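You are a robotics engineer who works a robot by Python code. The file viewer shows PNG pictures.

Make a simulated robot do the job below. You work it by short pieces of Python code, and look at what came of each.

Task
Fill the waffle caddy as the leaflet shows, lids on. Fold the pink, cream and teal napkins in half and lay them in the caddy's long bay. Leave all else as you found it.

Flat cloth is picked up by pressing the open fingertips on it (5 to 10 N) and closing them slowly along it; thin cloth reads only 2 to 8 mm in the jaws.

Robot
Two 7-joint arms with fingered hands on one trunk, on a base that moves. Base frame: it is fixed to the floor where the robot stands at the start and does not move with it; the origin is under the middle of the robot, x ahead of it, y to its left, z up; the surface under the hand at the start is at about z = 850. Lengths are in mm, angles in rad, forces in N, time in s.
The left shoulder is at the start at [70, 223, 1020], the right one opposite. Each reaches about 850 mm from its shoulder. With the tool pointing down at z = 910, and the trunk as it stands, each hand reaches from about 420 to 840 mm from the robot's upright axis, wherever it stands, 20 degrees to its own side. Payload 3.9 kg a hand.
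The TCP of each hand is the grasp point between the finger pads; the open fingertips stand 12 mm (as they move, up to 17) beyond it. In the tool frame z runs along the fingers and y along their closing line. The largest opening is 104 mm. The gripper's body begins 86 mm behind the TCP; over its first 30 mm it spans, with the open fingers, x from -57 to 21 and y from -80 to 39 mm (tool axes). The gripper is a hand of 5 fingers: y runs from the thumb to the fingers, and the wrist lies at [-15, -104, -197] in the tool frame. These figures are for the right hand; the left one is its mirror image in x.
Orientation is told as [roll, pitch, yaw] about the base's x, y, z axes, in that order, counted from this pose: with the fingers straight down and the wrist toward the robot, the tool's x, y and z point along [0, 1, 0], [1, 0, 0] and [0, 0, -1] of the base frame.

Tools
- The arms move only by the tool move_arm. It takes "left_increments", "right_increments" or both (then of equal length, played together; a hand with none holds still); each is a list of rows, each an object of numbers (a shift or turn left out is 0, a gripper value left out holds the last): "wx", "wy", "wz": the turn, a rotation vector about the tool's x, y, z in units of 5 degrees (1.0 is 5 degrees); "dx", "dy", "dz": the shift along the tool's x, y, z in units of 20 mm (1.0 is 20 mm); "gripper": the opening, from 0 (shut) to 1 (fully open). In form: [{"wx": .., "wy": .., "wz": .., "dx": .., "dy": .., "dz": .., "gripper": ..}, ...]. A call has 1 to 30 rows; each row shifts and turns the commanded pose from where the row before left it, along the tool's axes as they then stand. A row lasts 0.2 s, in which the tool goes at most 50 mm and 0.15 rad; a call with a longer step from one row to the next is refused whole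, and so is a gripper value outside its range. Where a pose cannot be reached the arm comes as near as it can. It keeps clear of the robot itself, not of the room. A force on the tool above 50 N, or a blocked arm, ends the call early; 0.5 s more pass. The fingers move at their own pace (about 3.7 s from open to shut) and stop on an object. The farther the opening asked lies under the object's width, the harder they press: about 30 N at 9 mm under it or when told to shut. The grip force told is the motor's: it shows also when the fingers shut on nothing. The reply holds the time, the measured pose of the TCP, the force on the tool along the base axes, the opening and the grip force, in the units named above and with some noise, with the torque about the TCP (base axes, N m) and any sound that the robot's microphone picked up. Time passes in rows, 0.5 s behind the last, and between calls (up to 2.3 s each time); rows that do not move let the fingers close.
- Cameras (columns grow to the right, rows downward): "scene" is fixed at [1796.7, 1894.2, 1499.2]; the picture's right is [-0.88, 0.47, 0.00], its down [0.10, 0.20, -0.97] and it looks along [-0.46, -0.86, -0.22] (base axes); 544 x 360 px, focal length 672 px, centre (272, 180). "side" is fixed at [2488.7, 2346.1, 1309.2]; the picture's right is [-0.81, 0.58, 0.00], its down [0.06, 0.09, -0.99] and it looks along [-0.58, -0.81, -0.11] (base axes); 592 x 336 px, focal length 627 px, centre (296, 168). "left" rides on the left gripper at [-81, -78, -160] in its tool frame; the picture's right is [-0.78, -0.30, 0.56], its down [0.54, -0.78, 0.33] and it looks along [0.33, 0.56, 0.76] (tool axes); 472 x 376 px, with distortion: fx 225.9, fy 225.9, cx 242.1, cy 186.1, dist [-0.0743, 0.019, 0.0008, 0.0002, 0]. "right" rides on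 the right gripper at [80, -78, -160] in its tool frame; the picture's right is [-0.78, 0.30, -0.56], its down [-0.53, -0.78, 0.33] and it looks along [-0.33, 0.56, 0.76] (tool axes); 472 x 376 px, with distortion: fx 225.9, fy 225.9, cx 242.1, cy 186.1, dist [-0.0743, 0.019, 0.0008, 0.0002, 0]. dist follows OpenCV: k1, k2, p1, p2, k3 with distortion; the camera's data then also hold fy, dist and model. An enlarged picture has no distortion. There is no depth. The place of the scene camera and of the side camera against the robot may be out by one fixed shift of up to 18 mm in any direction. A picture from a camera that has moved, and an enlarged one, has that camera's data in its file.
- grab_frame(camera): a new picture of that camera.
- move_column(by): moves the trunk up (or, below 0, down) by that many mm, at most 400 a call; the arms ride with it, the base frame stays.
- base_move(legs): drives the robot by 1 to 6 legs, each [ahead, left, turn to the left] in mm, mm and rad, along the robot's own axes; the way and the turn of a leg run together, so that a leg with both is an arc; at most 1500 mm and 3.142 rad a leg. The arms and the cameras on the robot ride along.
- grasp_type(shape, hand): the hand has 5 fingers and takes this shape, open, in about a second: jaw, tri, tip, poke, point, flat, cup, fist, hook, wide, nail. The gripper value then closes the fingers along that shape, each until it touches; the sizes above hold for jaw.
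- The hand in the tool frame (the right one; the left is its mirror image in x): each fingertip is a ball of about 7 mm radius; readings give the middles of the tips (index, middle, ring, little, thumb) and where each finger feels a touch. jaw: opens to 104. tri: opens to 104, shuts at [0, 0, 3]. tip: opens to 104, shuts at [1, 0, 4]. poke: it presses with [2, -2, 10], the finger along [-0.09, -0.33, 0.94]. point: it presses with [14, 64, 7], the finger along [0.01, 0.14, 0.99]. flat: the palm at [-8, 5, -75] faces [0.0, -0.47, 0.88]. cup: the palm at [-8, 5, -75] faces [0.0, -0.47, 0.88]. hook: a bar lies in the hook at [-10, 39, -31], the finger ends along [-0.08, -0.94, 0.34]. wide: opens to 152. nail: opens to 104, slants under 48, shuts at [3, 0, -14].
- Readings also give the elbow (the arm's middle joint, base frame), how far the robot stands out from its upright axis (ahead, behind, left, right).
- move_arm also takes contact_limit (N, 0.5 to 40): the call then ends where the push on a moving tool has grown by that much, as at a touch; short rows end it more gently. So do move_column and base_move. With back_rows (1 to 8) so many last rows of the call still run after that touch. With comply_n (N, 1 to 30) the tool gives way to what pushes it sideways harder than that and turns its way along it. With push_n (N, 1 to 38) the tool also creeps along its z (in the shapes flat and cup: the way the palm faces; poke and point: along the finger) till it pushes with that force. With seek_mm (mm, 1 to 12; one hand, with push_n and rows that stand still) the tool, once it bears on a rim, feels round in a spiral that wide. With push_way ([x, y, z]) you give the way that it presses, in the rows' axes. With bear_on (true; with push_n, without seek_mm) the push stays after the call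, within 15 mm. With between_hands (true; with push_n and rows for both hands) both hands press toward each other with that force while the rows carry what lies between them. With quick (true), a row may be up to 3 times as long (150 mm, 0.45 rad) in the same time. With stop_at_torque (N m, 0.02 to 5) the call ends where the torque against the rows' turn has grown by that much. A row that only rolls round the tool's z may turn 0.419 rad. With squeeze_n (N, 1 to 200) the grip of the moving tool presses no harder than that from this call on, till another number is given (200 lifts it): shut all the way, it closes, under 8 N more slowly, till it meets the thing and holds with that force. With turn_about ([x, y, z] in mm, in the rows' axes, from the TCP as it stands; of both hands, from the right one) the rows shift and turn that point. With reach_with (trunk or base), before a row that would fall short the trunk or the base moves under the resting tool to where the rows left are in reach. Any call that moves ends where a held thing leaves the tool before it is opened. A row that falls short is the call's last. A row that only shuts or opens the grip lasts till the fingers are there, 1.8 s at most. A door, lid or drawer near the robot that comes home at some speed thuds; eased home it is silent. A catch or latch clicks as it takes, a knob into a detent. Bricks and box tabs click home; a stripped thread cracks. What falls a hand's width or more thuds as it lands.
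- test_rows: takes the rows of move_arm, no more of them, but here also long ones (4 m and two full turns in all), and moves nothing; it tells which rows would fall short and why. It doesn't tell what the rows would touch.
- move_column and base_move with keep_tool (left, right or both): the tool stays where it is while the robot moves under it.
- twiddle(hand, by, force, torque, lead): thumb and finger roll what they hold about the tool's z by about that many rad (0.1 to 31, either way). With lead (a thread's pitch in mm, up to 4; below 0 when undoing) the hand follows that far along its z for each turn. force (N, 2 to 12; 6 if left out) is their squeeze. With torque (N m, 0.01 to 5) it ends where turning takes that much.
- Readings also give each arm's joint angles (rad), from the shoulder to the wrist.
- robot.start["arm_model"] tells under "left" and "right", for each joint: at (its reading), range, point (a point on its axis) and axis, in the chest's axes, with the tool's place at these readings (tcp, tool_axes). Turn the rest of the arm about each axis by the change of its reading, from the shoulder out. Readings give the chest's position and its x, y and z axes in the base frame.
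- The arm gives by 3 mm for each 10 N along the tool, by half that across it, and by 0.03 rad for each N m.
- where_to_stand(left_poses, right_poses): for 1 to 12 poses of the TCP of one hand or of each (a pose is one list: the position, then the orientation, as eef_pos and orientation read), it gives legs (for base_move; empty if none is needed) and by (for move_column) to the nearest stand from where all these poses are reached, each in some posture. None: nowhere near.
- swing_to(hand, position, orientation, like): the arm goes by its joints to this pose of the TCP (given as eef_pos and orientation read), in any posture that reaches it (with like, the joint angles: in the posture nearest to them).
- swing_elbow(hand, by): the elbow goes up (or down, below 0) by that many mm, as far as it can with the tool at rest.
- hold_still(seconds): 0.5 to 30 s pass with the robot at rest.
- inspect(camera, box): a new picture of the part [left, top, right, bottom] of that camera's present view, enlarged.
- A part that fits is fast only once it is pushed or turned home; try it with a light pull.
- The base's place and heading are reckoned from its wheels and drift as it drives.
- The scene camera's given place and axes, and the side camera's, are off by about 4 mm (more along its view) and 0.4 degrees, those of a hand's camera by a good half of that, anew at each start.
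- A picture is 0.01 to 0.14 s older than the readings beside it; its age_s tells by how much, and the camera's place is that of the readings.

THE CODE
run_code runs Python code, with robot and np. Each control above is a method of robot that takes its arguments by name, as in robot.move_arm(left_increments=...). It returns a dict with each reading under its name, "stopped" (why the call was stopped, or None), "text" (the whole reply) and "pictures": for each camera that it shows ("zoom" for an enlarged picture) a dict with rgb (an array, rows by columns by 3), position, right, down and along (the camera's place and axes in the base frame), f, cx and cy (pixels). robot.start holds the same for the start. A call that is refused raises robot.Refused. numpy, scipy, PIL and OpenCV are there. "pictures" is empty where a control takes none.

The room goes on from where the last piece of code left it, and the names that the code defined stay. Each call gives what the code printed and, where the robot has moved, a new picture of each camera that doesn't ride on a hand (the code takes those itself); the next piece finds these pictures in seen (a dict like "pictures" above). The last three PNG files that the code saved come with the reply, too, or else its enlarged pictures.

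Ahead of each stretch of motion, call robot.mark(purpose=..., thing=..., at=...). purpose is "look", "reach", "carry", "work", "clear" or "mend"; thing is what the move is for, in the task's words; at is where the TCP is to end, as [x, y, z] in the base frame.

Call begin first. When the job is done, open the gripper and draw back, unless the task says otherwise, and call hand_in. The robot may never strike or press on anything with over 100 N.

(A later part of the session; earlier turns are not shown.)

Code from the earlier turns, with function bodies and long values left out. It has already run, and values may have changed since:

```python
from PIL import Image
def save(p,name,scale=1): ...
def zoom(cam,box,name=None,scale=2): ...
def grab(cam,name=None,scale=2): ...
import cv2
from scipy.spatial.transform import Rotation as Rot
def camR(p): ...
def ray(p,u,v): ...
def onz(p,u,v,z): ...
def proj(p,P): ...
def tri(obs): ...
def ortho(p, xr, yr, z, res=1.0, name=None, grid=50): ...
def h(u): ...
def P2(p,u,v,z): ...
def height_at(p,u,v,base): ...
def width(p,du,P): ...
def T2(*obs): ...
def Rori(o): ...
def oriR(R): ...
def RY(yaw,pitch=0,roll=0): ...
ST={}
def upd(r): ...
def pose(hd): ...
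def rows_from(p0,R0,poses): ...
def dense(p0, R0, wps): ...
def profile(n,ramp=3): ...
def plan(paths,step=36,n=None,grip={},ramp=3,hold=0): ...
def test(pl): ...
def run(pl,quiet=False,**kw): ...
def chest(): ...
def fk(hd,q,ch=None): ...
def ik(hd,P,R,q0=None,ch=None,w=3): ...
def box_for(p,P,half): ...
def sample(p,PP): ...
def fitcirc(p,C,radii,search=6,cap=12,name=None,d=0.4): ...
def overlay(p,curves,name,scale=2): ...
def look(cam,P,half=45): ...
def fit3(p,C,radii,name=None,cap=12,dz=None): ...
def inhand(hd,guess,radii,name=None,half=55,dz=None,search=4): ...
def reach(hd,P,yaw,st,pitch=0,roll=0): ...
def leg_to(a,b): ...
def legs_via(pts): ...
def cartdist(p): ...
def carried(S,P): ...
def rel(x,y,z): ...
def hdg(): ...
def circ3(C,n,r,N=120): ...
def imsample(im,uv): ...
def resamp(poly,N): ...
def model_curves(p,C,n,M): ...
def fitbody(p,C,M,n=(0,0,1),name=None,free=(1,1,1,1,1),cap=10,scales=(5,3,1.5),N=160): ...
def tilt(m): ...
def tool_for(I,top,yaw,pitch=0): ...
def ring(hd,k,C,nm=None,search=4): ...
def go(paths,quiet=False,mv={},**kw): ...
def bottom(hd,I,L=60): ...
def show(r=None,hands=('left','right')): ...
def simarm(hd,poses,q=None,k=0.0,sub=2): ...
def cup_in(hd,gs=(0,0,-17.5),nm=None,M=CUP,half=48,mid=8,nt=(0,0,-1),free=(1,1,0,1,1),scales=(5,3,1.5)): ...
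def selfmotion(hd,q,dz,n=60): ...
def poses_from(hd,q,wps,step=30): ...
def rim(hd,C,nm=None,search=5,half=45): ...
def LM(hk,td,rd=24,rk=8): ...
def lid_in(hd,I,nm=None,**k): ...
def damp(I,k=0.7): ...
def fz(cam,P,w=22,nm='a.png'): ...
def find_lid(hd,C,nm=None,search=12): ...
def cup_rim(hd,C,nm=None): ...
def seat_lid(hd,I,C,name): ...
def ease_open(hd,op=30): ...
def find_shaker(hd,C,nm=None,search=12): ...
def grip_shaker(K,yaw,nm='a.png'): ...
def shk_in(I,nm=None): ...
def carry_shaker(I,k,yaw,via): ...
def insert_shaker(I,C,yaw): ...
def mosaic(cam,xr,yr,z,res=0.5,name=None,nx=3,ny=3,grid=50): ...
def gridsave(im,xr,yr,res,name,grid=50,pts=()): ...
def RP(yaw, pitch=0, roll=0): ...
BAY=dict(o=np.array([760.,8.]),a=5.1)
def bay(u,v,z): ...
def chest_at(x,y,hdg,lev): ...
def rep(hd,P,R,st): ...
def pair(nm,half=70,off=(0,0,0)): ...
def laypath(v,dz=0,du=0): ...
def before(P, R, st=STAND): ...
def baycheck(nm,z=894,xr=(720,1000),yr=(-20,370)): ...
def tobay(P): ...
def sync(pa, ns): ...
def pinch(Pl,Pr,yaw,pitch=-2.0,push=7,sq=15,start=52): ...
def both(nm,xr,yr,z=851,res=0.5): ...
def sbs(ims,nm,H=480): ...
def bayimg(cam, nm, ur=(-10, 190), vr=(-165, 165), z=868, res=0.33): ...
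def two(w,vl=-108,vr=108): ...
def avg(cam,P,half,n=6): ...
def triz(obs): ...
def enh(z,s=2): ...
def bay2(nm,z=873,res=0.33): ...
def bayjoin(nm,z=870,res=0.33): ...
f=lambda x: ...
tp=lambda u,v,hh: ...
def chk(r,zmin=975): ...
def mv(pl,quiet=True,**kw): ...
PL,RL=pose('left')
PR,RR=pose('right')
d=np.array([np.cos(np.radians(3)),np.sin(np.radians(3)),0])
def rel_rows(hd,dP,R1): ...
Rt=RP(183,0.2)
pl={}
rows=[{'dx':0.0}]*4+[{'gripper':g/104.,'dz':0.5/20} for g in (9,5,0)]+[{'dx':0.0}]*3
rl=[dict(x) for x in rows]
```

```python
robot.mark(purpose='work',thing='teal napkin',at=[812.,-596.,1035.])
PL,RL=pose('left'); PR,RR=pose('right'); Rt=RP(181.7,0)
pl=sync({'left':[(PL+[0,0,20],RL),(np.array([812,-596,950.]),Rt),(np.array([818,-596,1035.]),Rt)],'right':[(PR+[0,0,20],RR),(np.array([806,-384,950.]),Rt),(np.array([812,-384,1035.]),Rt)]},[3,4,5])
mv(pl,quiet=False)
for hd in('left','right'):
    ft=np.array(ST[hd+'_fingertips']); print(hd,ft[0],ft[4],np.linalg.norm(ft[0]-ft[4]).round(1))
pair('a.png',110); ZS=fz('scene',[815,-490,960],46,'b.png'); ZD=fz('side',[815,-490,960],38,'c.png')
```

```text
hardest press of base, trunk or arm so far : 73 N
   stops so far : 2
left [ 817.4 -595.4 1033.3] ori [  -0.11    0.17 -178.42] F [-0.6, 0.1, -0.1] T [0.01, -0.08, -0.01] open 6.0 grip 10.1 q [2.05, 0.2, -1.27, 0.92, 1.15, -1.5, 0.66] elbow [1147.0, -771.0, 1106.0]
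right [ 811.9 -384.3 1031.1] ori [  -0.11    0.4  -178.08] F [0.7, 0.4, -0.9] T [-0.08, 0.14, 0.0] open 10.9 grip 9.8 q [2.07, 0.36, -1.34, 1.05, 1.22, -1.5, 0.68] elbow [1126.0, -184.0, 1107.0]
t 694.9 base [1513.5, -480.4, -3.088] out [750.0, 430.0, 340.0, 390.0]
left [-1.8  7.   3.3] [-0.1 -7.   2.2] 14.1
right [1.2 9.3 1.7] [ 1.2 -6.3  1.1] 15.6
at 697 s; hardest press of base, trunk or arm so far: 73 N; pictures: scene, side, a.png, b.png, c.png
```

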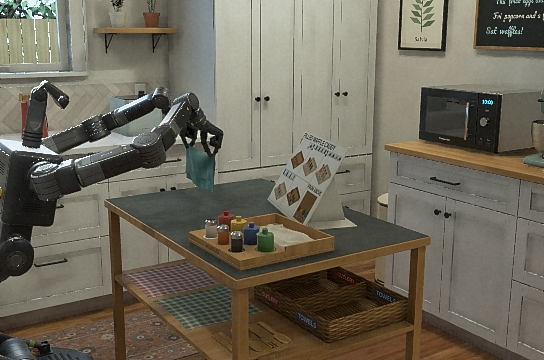

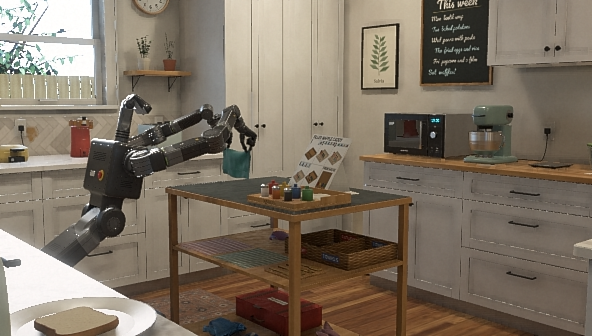

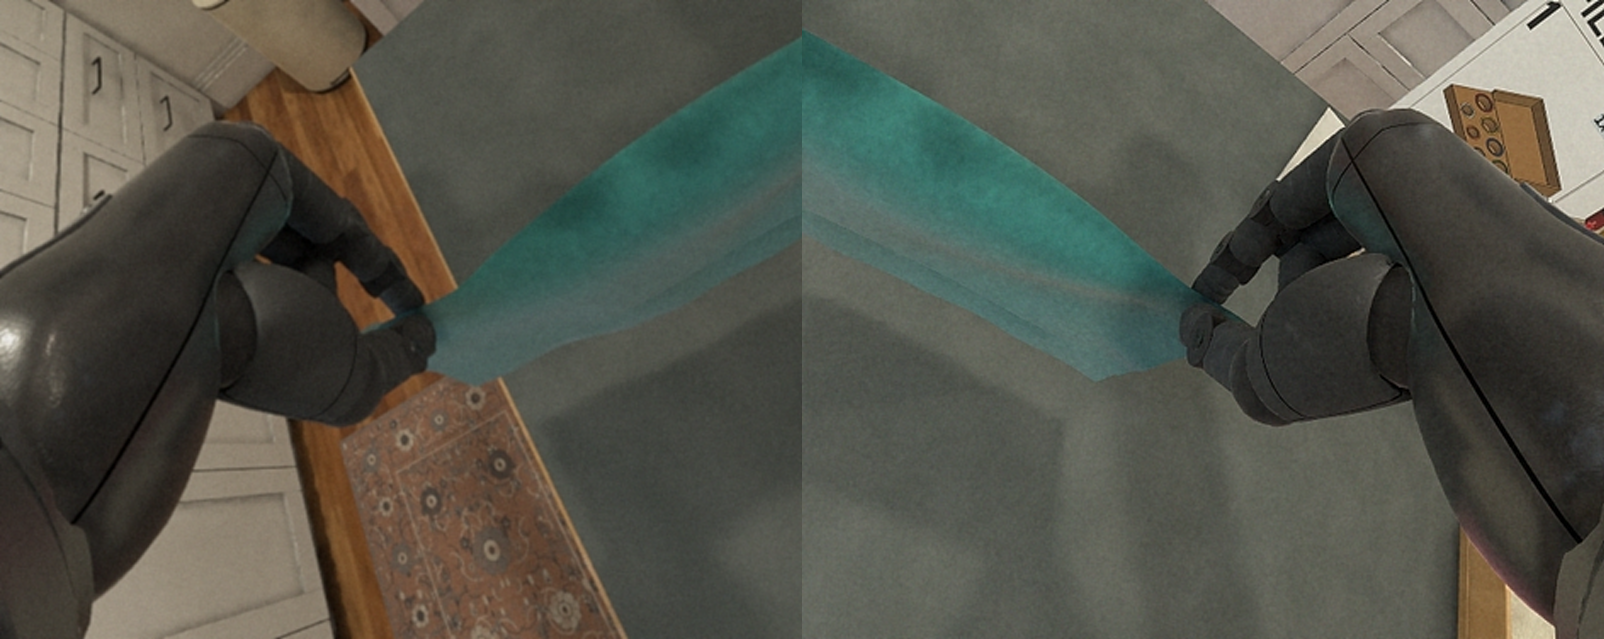

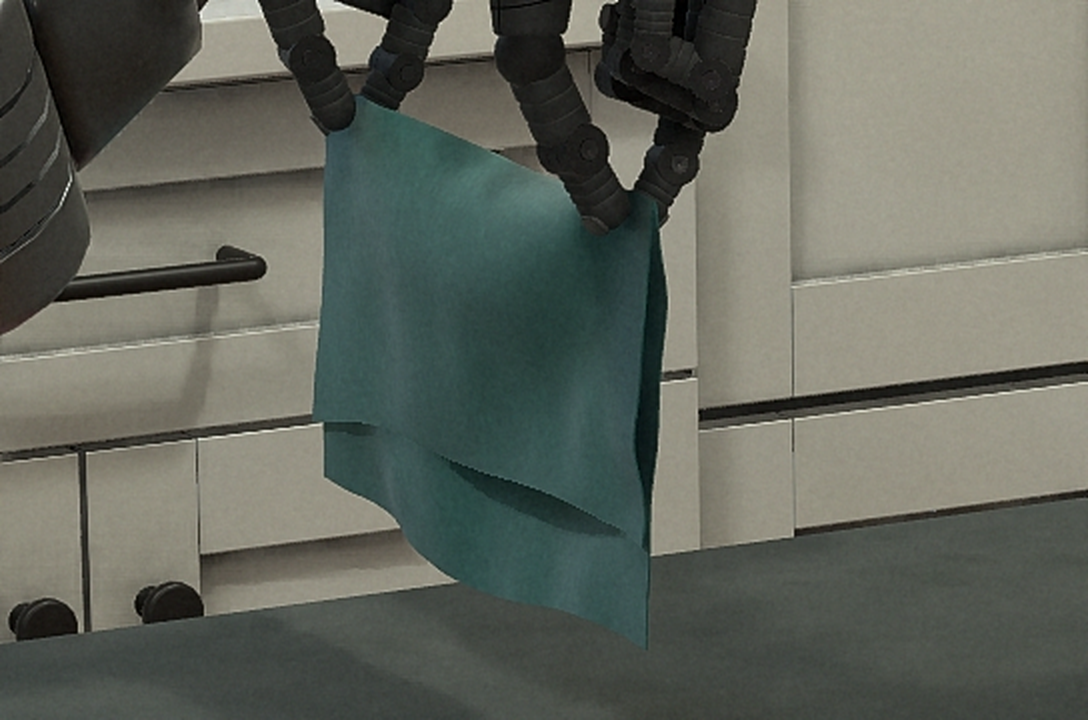

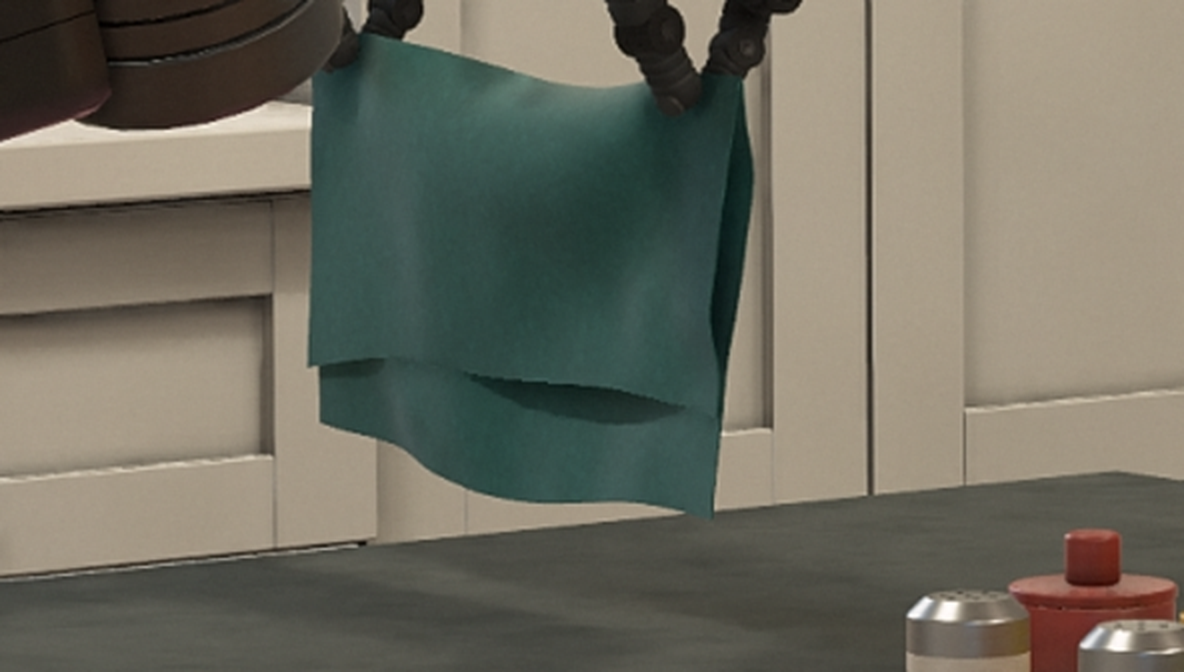

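```python
robot.mark(purpose='carry',thing='teal napkin',at=[float(x) for x in bay(140,0,1090)])
r=chk(upd(robot.move_column(by=55))); show(r); print(r['trunk travel left (down, up)'])
STAND=(1462,225,-175)
L,S=legs_via([STAND]); print(L,min(cartdist(s) for s in S))
tl=before(bay(135,-102,1095),RY(185.1)); tr=before(bay(135,110,1095),RY(185.1)); print(tl[0],tr[0])
b=np.array(ST['robot x, y, heading'])
for s in S[::2]:
    Rz=Rot.from_euler('z',s[2]-b[2]).as_matrix()
    print(s.round(2),[tobay(Rz@(t[0]-[b[0],b[1],0])+[s[0],s[1],0]).tolist() for t in (tl,tr)])
```

```text
hardest press of base, trunk or arm so far : 73 N
   stops so far : 2
left [ 816.8 -595.3 1086.3] ori [  -0.11    0.29 -178.48] F [-0.2, -0.1, 0.1] T [0.04, -0.03, 0.0] open 4.2 grip 9.7 q [1.79, 0.02, -0.73, 0.76, 0.63, -1.61, 0.44] elbow [1155.0, -719.0, 1123.0]
right [ 810.8 -384.  1084. ] ori [  -0.29    0.4  -178.3 ] F [0.8, 0.4, -0.4] T [-0.07, 0.12, -0.01] open 10.7 grip 10.0 q [1.76, 0.18, -0.78, 0.91, 0.7, -1.66, 0.47] elbow [1129.0, -235.0, 1112.0]
t 698.9 base [1513.5, -480.4, -3.088] out [750.0, 410.0, 300.0, 350.0]
[-199.0, 192.0]
[[1.7324581742092933, -707.3087592931207, 0.03367380900992334]] 334.0943612509944
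[ 943.09 -604.6  1095.  ] [ 931.36 -392.93 1095.  ]
[1511.49 -445.09   -3.09] [[122.1, -755.4, 233.0], [128.8, -543.5, 233.0]]
[1507.29 -374.49   -3.08] [[124.4, -686.6, 233.0], [130.5, -474.7, 233.0]]
[1502.85 -303.89   -3.08] [[126.5, -617.8, 233.0], [131.9, -405.9, 233.0]]
[1498.18 -233.32   -3.08] [[128.4, -549.1, 233.0], [133.0, -337.1, 233.0]]
[1493.26 -162.76   -3.07] [[130.1, -480.3, 233.0], [134.0, -268.3, 233.0]]
[1488.11  -92.21   -3.07] [[131.5, -411.5, 233.0], [134.7, -199.6, 233.0]]
[1482.73  -21.69   -3.07] [[132.7, -342.8, 233.0], [135.2, -130.8, 233.0]]
[1477.1    48.82   -3.06] [[133.6, -274.0, 233.0], [135.4, -62.0, 233.0]]
[1471.24  119.31   -3.06] [[134.3, -205.2, 233.0], [135.4, 6.8, 233.0]]
[1465.14  189.77   -3.06] [[134.8, -136.4, 233.0], [135.2, 75.6, 233.0]]
at 699 s; hardest press of base, trunk or arm so far: 73 N; pictures: scene, side
```

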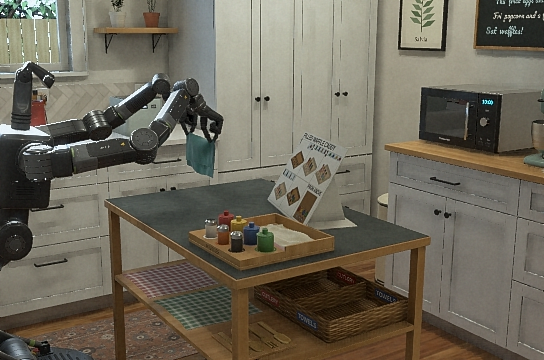

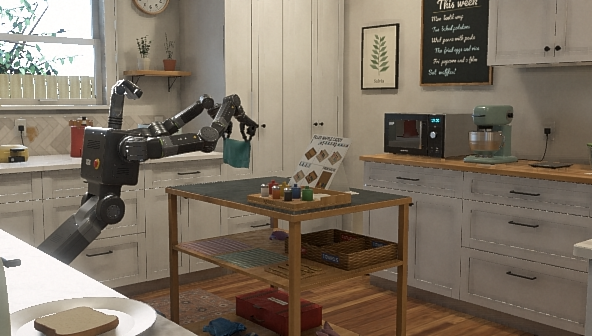

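```python
mv(sync({'left':[tl],'right':[tr]},[7]),quiet=False)
for hd in('right','left'):
    r=chk(upd(robot.swing_elbow(hand=hd,by=100)))
show(r)
for hd in('left','right'):
    ft=np.array(ST[hd+'_fingertips']); print(hd,ft[0],ft[4],np.linalg.norm(ft[0]-ft[4]).round(1))
pair('a.png',35)
```

```text
hardest press of base, trunk or arm so far : 73 N
   stops so far : 2
left [ 944.5 -604.6 1097.6] ori [   0.17    0.23 -176.93] F [-0.8, 0.2, -0.1] T [-0.02, -0.06, 0.01] open 4.2 grip 10.2 q [1.8, 0.36, -0.97, 1.5, 1.0, -1.87, 0.89] elbow [1175.0, -824.0, 1117.0]
right [ 933.  -393.5 1097.8] ori [   0.29    0.   -176.87] F [0.4, 0.4, -0.9] T [-0.07, 0.11, 0.0] open 10.7 grip 9.9 q [1.72, 0.39, -0.85, 1.53, 0.94, -1.92, 0.82] elbow [1140.0, -168.0, 1096.0]
t 704.0 base [1513.5, -480.4, -3.088] out [620.0, 410.0, 400.0, 410.0]
   hardest press of base, trunk or arm so far : 73 N
   stops so far : 2
left [ 944.3 -604.3 1097.3] ori [   0.11    0.23 -176.93] F [-0.8, 0.4, 0.0] T [-0.02, -0.08, 0.02] open 4.2 grip 10.0 q [2.16, 0.47, -1.54, 1.5, 1.41, -1.51, 1.03] elbow [1217.0, -852.0, 1211.0]
right [ 932.6 -393.2 1097.4] ori [   0.17    0.   -176.87] F [0.3, 0.4, -0.9] T [-0.08, 0.1, 0.0] open 10.7 grip 9.6 q [2.13, 0.55, -1.49, 1.53, 1.38, -1.52, 0.98] elbow [1183.0, -123.0, 1199.0]
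t 707.2 base [1513.5, -480.4, -3.088] out [620.0, 410.0, 420.0, 440.0]
left [-2.1  6.3  2.7] [ 0.2 -7.6  1.4] 14.1
right [1.2 9.3 1.7] [-0.6 -5.2  1.7] 14.6
at 708 s; hardest press of base, trunk or arm so far: 73 N; pictures: scene, side, a.png
```

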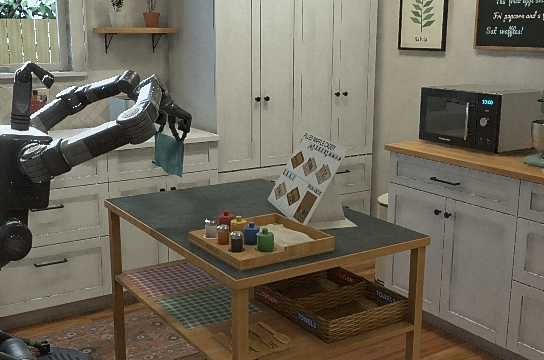

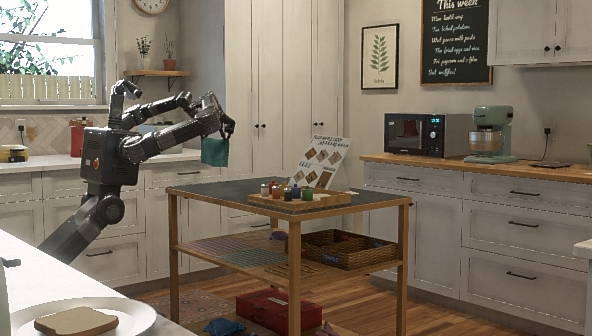

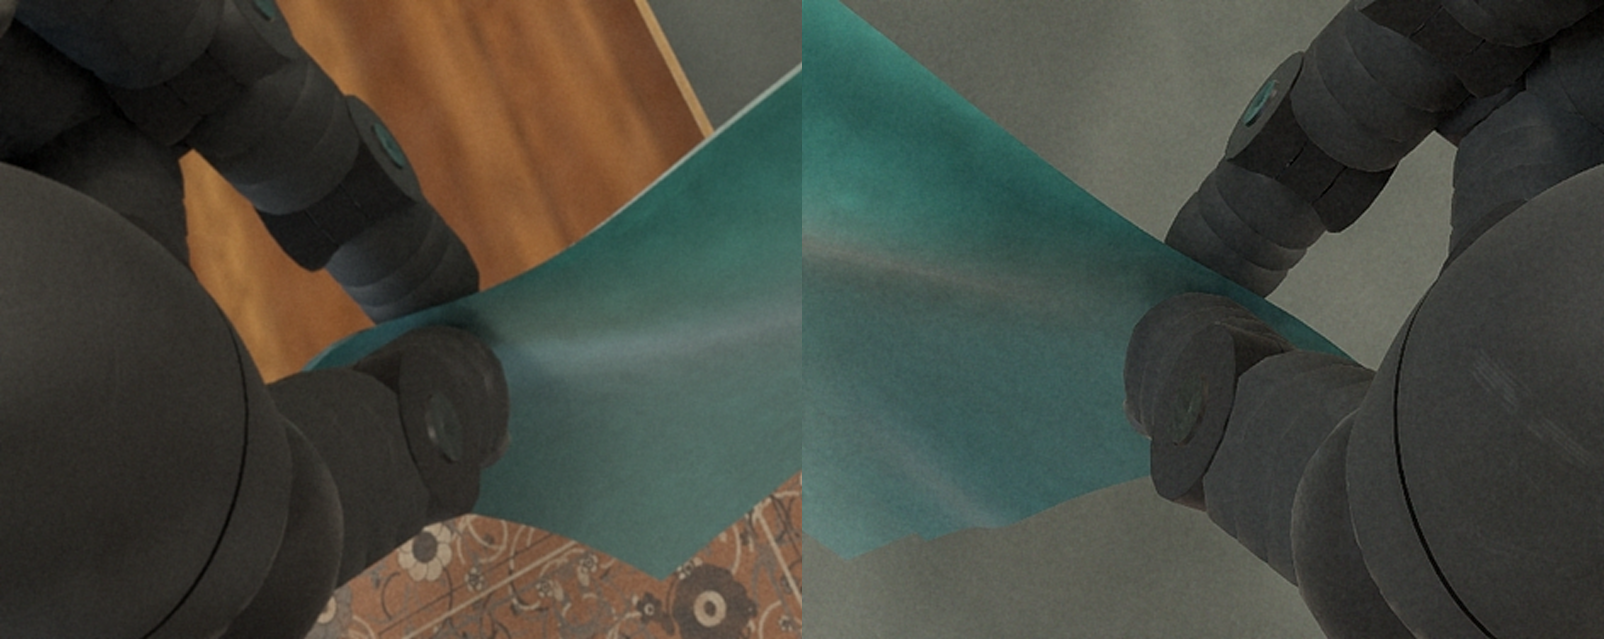

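```python
L,S=legs_via([(1464,212,-175)]); print(L)
r=chk(upd(robot.base_move(legs=[[float(x) for x in l] for l in L]))); show(r)
for hd in('left','right'):
    ft=np.array(ST[hd+'_fingertips']); print(hd,np.linalg.norm(ft[0]-ft[4]).round(1),tobay(pose(hd)[0]))
baycheck('a.png'); ZS=fz('scene',bay(135,0,990),52,'b.png'); ZD=fz('side',bay(135,0,990),44,'c.png')
```

```text
[[0.6521929190696455, -694.1996260139857, 0.03367380900992334]]
   hardest press of base, trunk or arm so far : 73 N
   stops so far : 2
left [ 900.6   82.  1097. ] ori [   0.11    0.17 -175.78] F [-0.7, 0.5, 0.0] T [-0.03, -0.07, 0.02] open 4.2 grip 10.2 q [2.16, 0.47, -1.53, 1.5, 1.4, -1.51, 1.03] elbow [1177.0, -160.0, 1210.0]
right [ 885.   292.6 1097.9] ori [   0.11   -0.11 -175.78] F [0.5, 0.3, -0.7] T [-0.09, 0.1, 0.0] open 10.7 grip 10.0 q [2.13, 0.55, -1.49, 1.53, 1.38, -1.52, 0.99] elbow [1130.0, 568.0, 1199.0]
t 714.4 base [1469.4, 218.0, -3.068] out [620.0, 410.0, 420.0, 440.0]
left 14.1 [ 139.5 -102.1  235. ]
right 14.6 [142.7 109.1 235.9]
at 719 s; hardest press of base, trunk or arm so far: 73 N; pictures: scene, side, a.png, b.png, c.png
```

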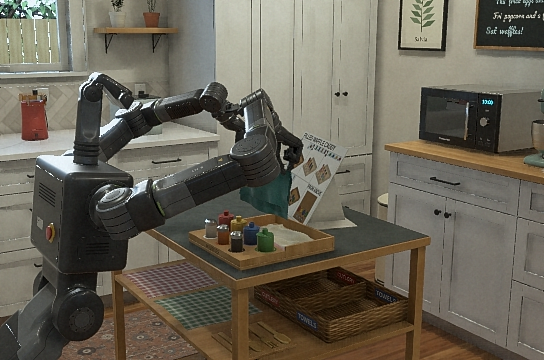

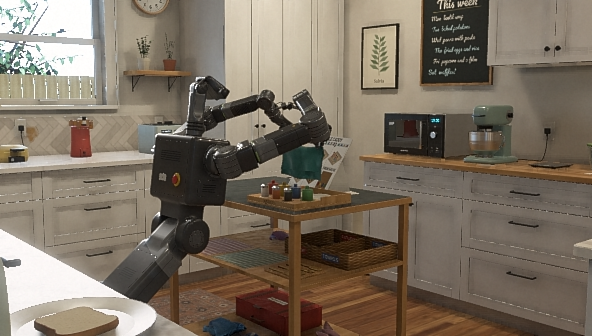

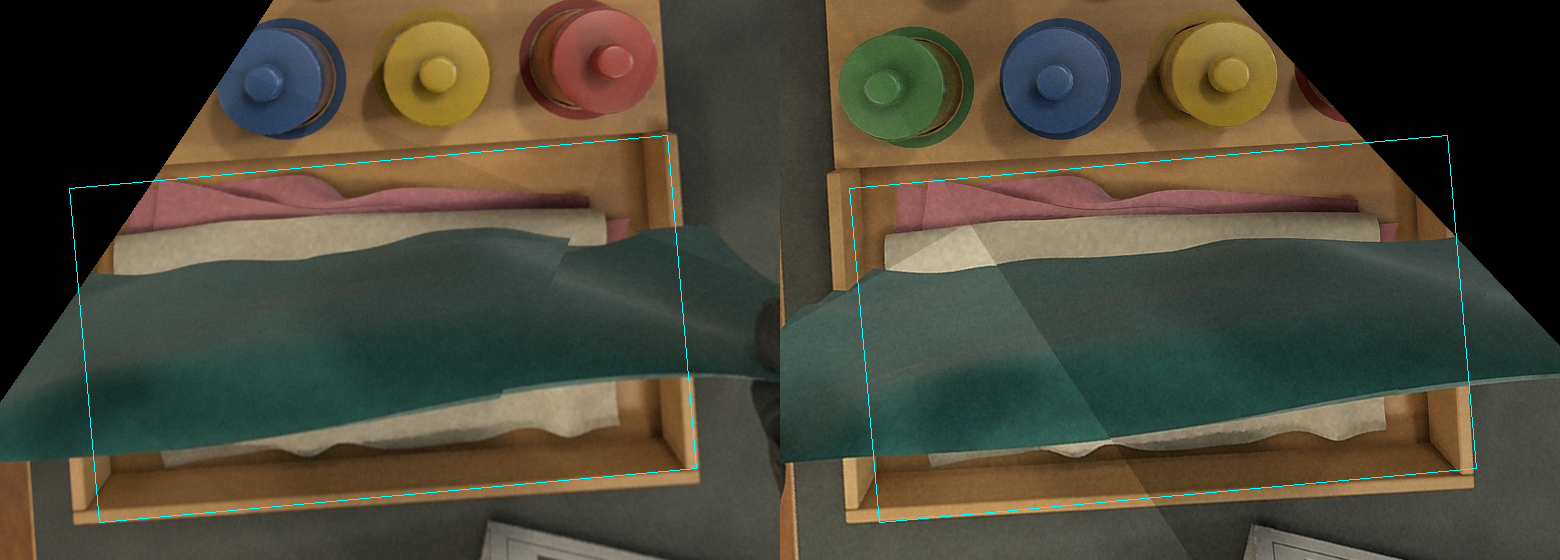

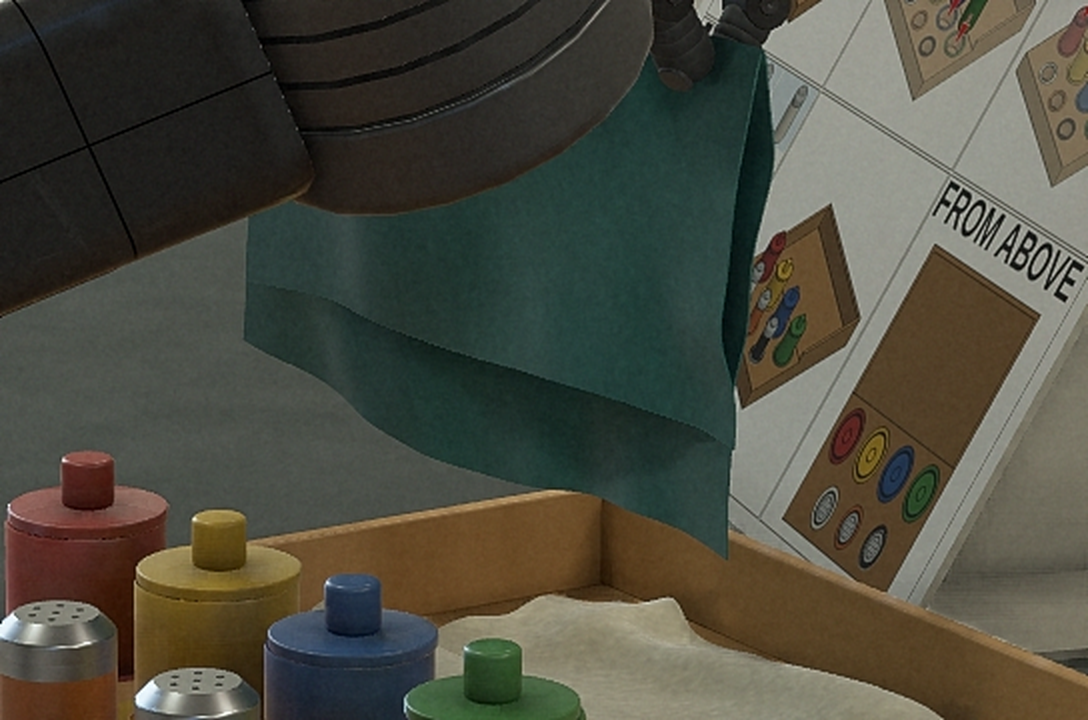

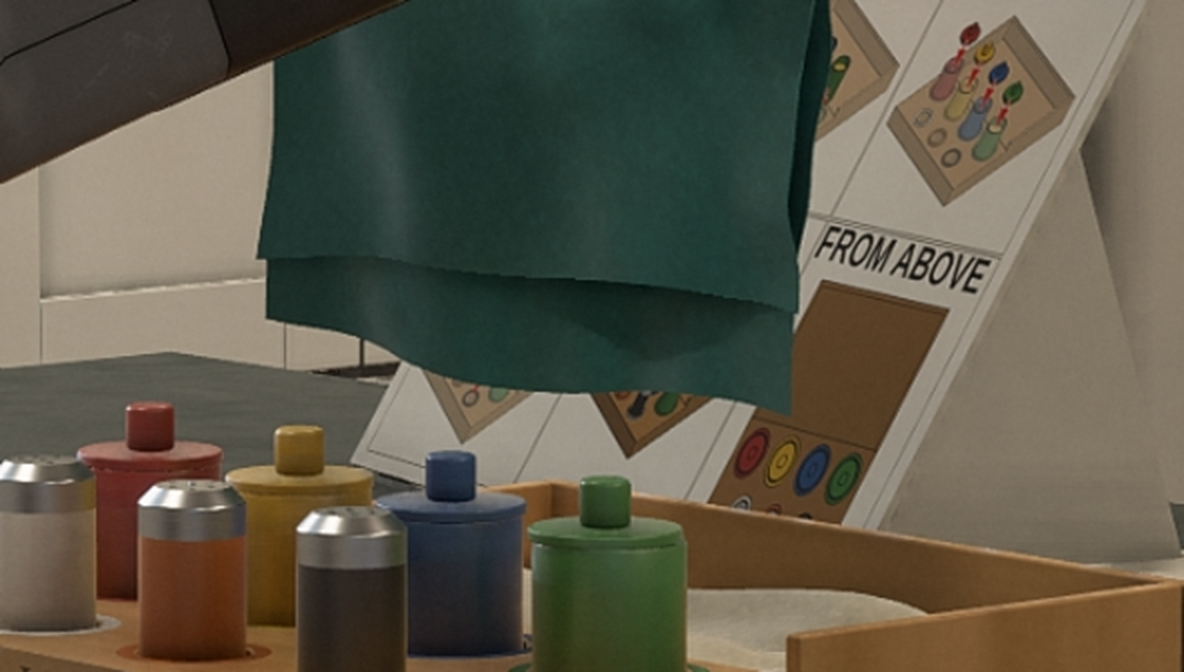

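```python
BAY['o']=np.array(BAY['o'],float)+[-0.5,6.0]
robot.mark(purpose='carry',thing='teal napkin',at=[float(x) for x in bay(42,0,890)])
w=[(152,185),(151,160),(145,143),(149,130),(147,120)]
pa=two(w,-103,108)
pa['left']=[(P-[0,0,2],R,g) for P,R,g in pa['left']]
mv(sync(pa,[4,3,3,3,2]),quiet=False)
pair('a.png',130,(0,-10,90)); ZS=fz('scene',bay(135,0,915),46,'b.png'); ZD=fz('side',bay(135,0,915),38,'c.png')
```

```text
hardest press of base, trunk or arm so far : 73 N
   stops so far : 2
left [906.9  87.5 980. ] ori [   0.17    0.17 -175.33] F [-0.4, 0.6, 0.1] T [-0.02, -0.06, 0.02] open 4.2 grip 9.6 q [1.99, 0.53, -1.63, 1.71, 1.23, -1.39, 1.23] elbow [1168.0, -179.0, 1159.0]
right [887.6 298.3 981.9] ori [   0.23    0.11 -174.81] F [0.7, 0.0, -0.7] T [-0.07, 0.13, -0.01] open 10.7 grip 10.0 q [1.95, 0.64, -1.58, 1.74, 1.22, -1.38, 1.12] elbow [1125.0, 594.0, 1145.0]
t 723.3 base [1469.4, 218.1, -3.068] out [620.0, 420.0, 440.0, 470.0]
at 726 s; hardest press of base, trunk or arm so far: 73 N; pictures: scene, side, a.png, b.png, c.png
```

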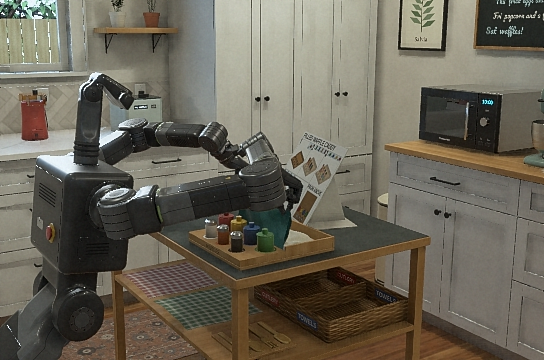

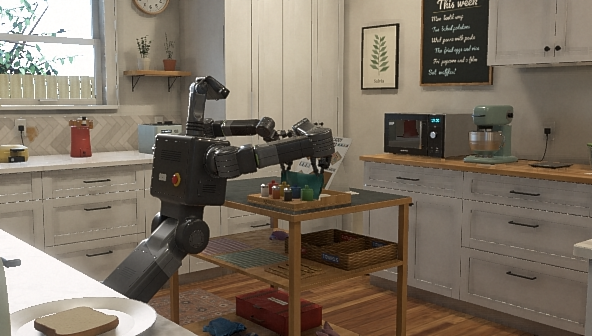

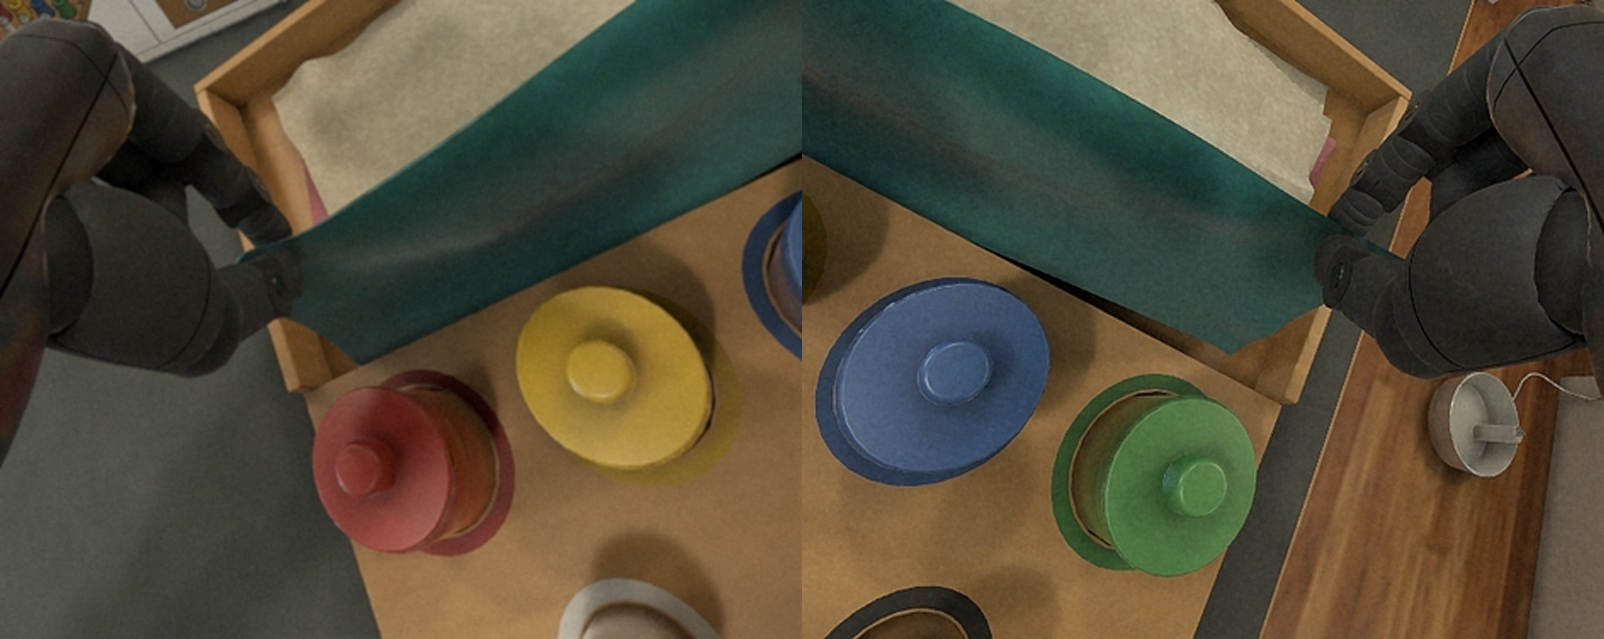

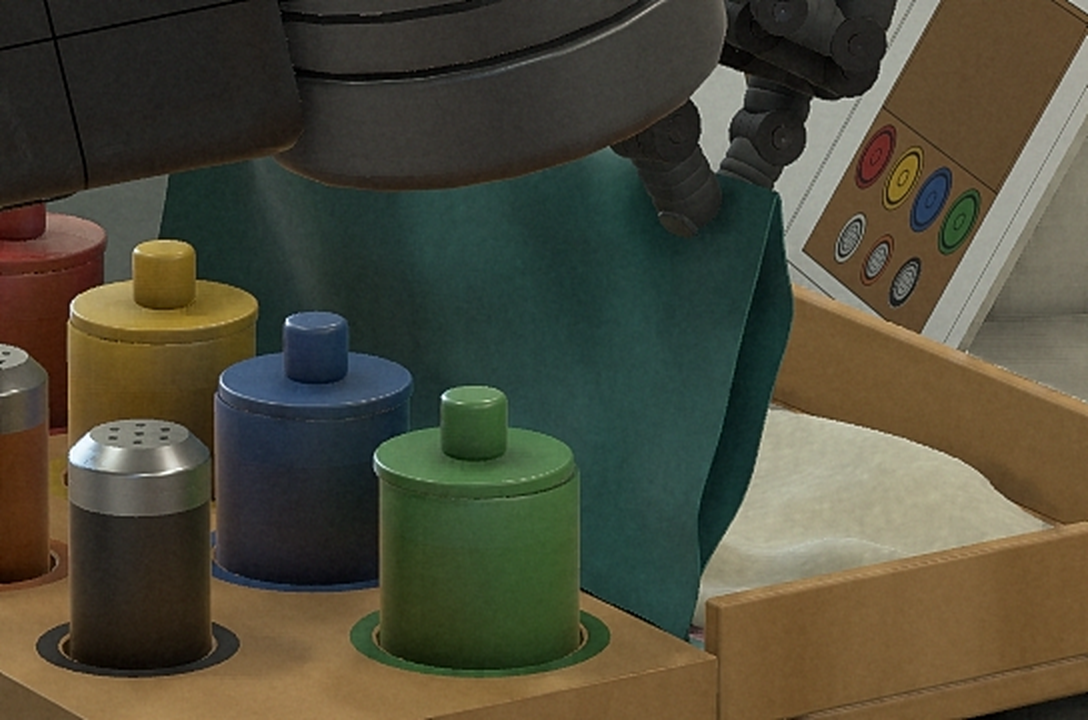

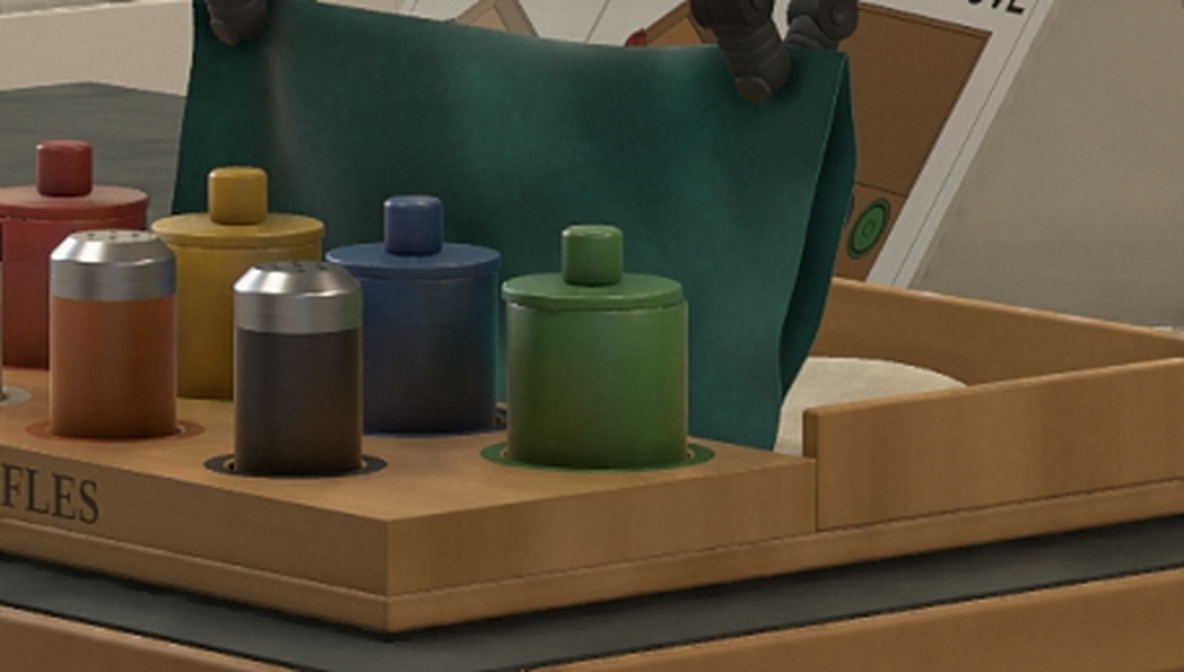

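```python
a=look('right',bay(160,100,870),45); b=look('left',bay(160,-100,870),45)
def enh2(z,s=2,g=0.6):
    im=(np.asarray(z['rgb']).astype(float)/255)**g; lo,hi=np.percentile(im,[0.2,99.8]); im=np.clip((im-lo)/(hi-lo)*255,0,255).astype(np.uint8); return cv2.resize(im,None,fx=s,fy=s,interpolation=cv2.INTER_CUBIC)
Image.fromarray(np.hstack([enh2(b,1.7),enh2(a,1.7)])).save('a.png')
a=look('left',bay(160,100,870),60); b=look('right',bay(160,-100,870),60)
Image.fromarray(np.hstack([enh2(b,1.7),enh2(a,1.7)])).save('b.png')
z=fz('scene',bay(160,128,880),10,None); Image.fromarray(enh2(z)).save('c.png')
```

```text
at 731 s; hardest press of base, trunk or arm so far: 73 N; pictures: a.png, b.png, c.png
```

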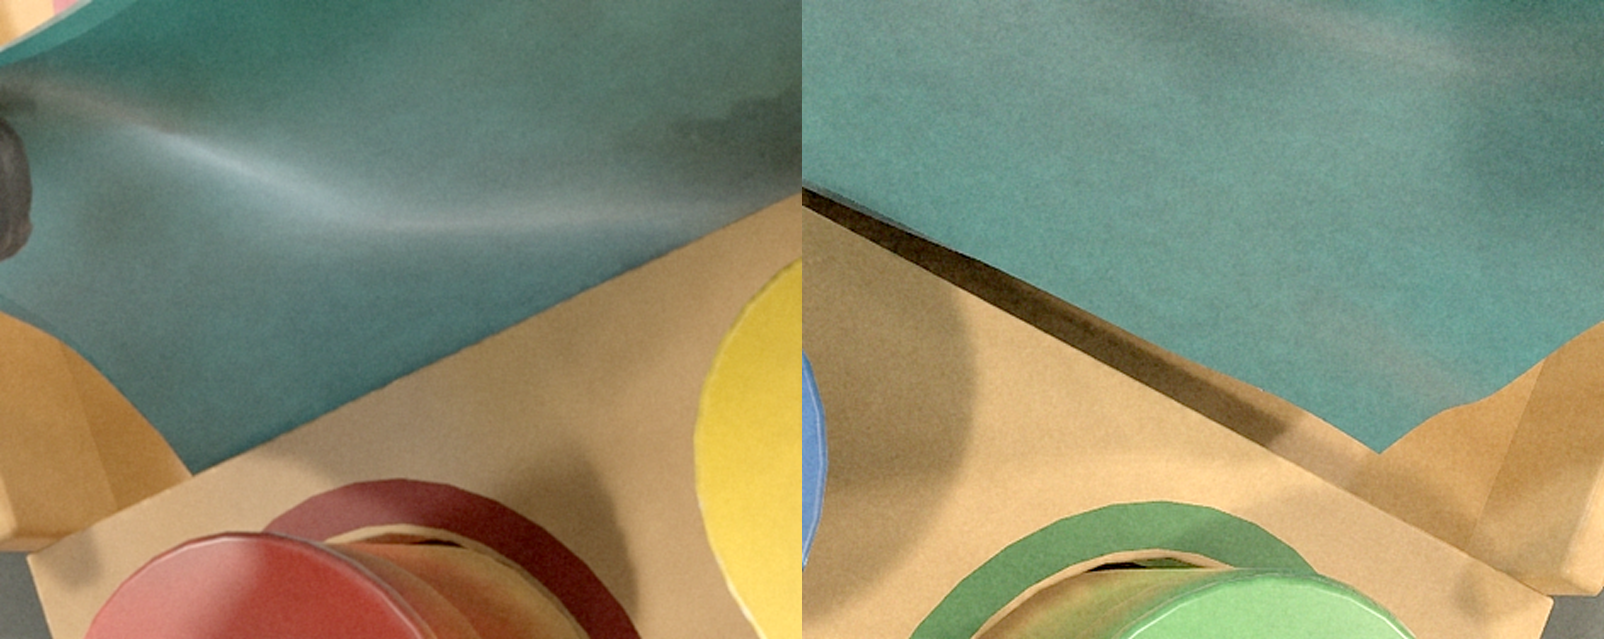

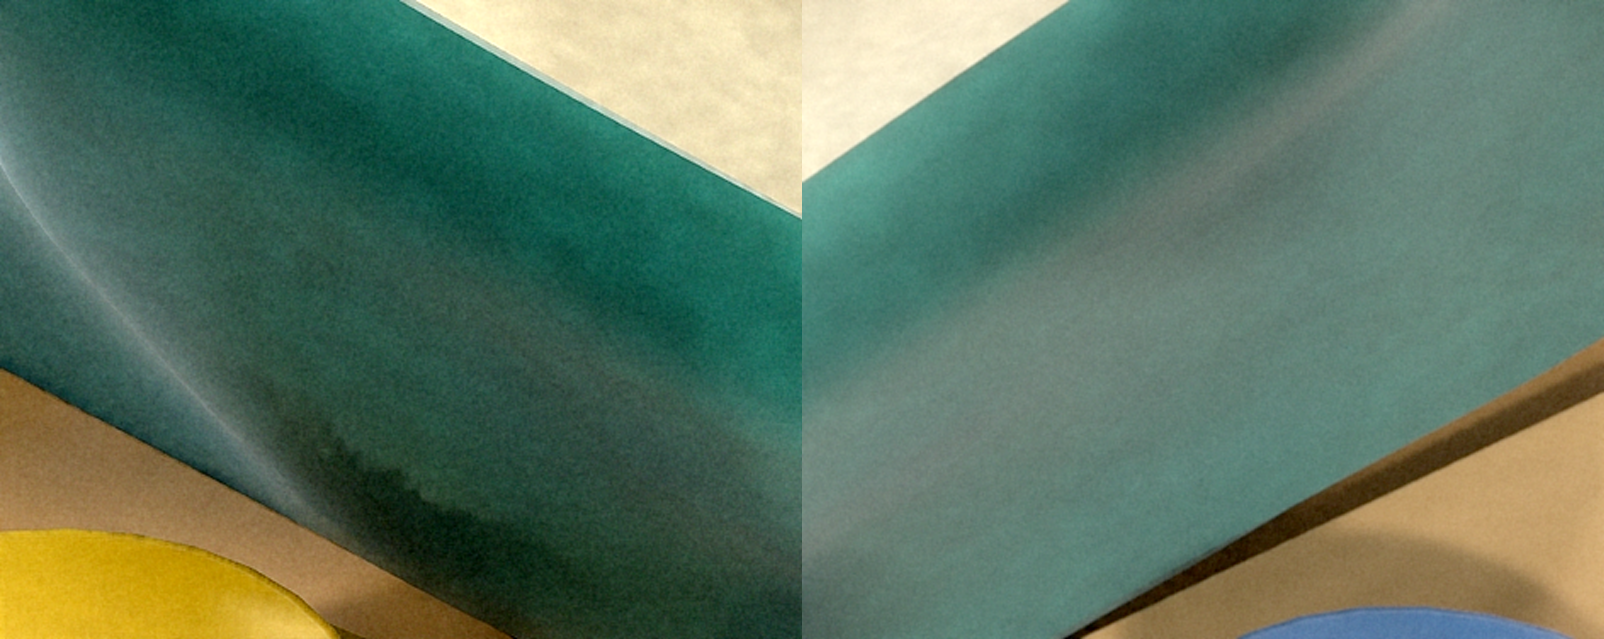

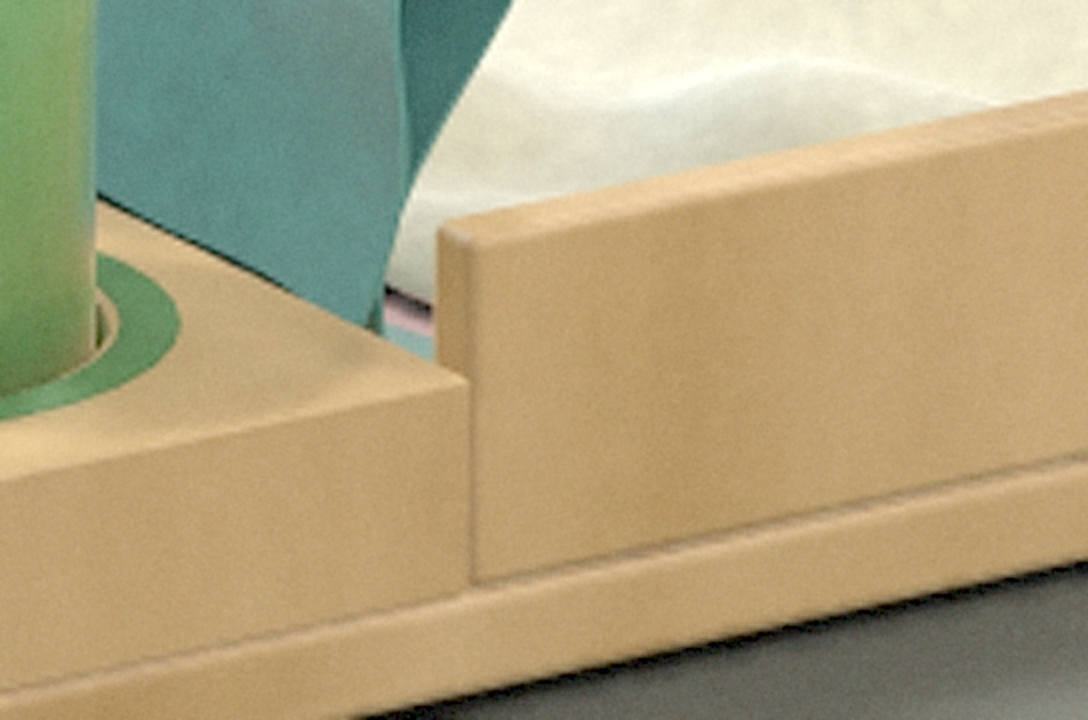

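```python
robot.mark(purpose='mend',thing='teal napkin',at=[float(x) for x in bay(157,0,1037)])
mv(sync(two([(148,150),(157,175)],-103,108),[3,3]),quiet=False)
ZS=fz('scene',bay(150,0,935),46,'b.png'); ZD=fz('side',bay(150,0,935),38,'c.png')
Image.fromarray(np.hstack([enh2(look('left',bay(160,-70,885),85),1.7),enh2(look('right',bay(160,70,885),85),1.7)])).save('a.png')
```

```text
hardest press of base, trunk or arm so far : 73 N
   stops so far : 2
left [ 917.7   89.  1037.1] ori [  -0.11   -0.11 -174.81] F [-0.7, 0.3, 0.0] T [-0.02, -0.08, 0.01] open 3.9 grip 10.1 q [2.07, 0.52, -1.56, 1.68, 1.31, -1.48, 1.19] elbow [1174.0, -176.0, 1184.0]
right [ 898.6  298.7 1036.7] ori [  -0.11   -0.29 -175.27] F [0.8, 0.3, -0.7] T [-0.09, 0.13, -0.01] open 10.7 grip 9.9 q [2.05, 0.62, -1.53, 1.71, 1.3, -1.46, 1.09] elbow [1131.0, 590.0, 1171.0]
t 732.7 base [1469.4, 218.1, -3.068] out [600.0, 420.0, 430.0, 460.0]
at 735 s; hardest press of base, trunk or arm so far: 73 N; pictures: scene, side, b.png, c.png, a.png
```

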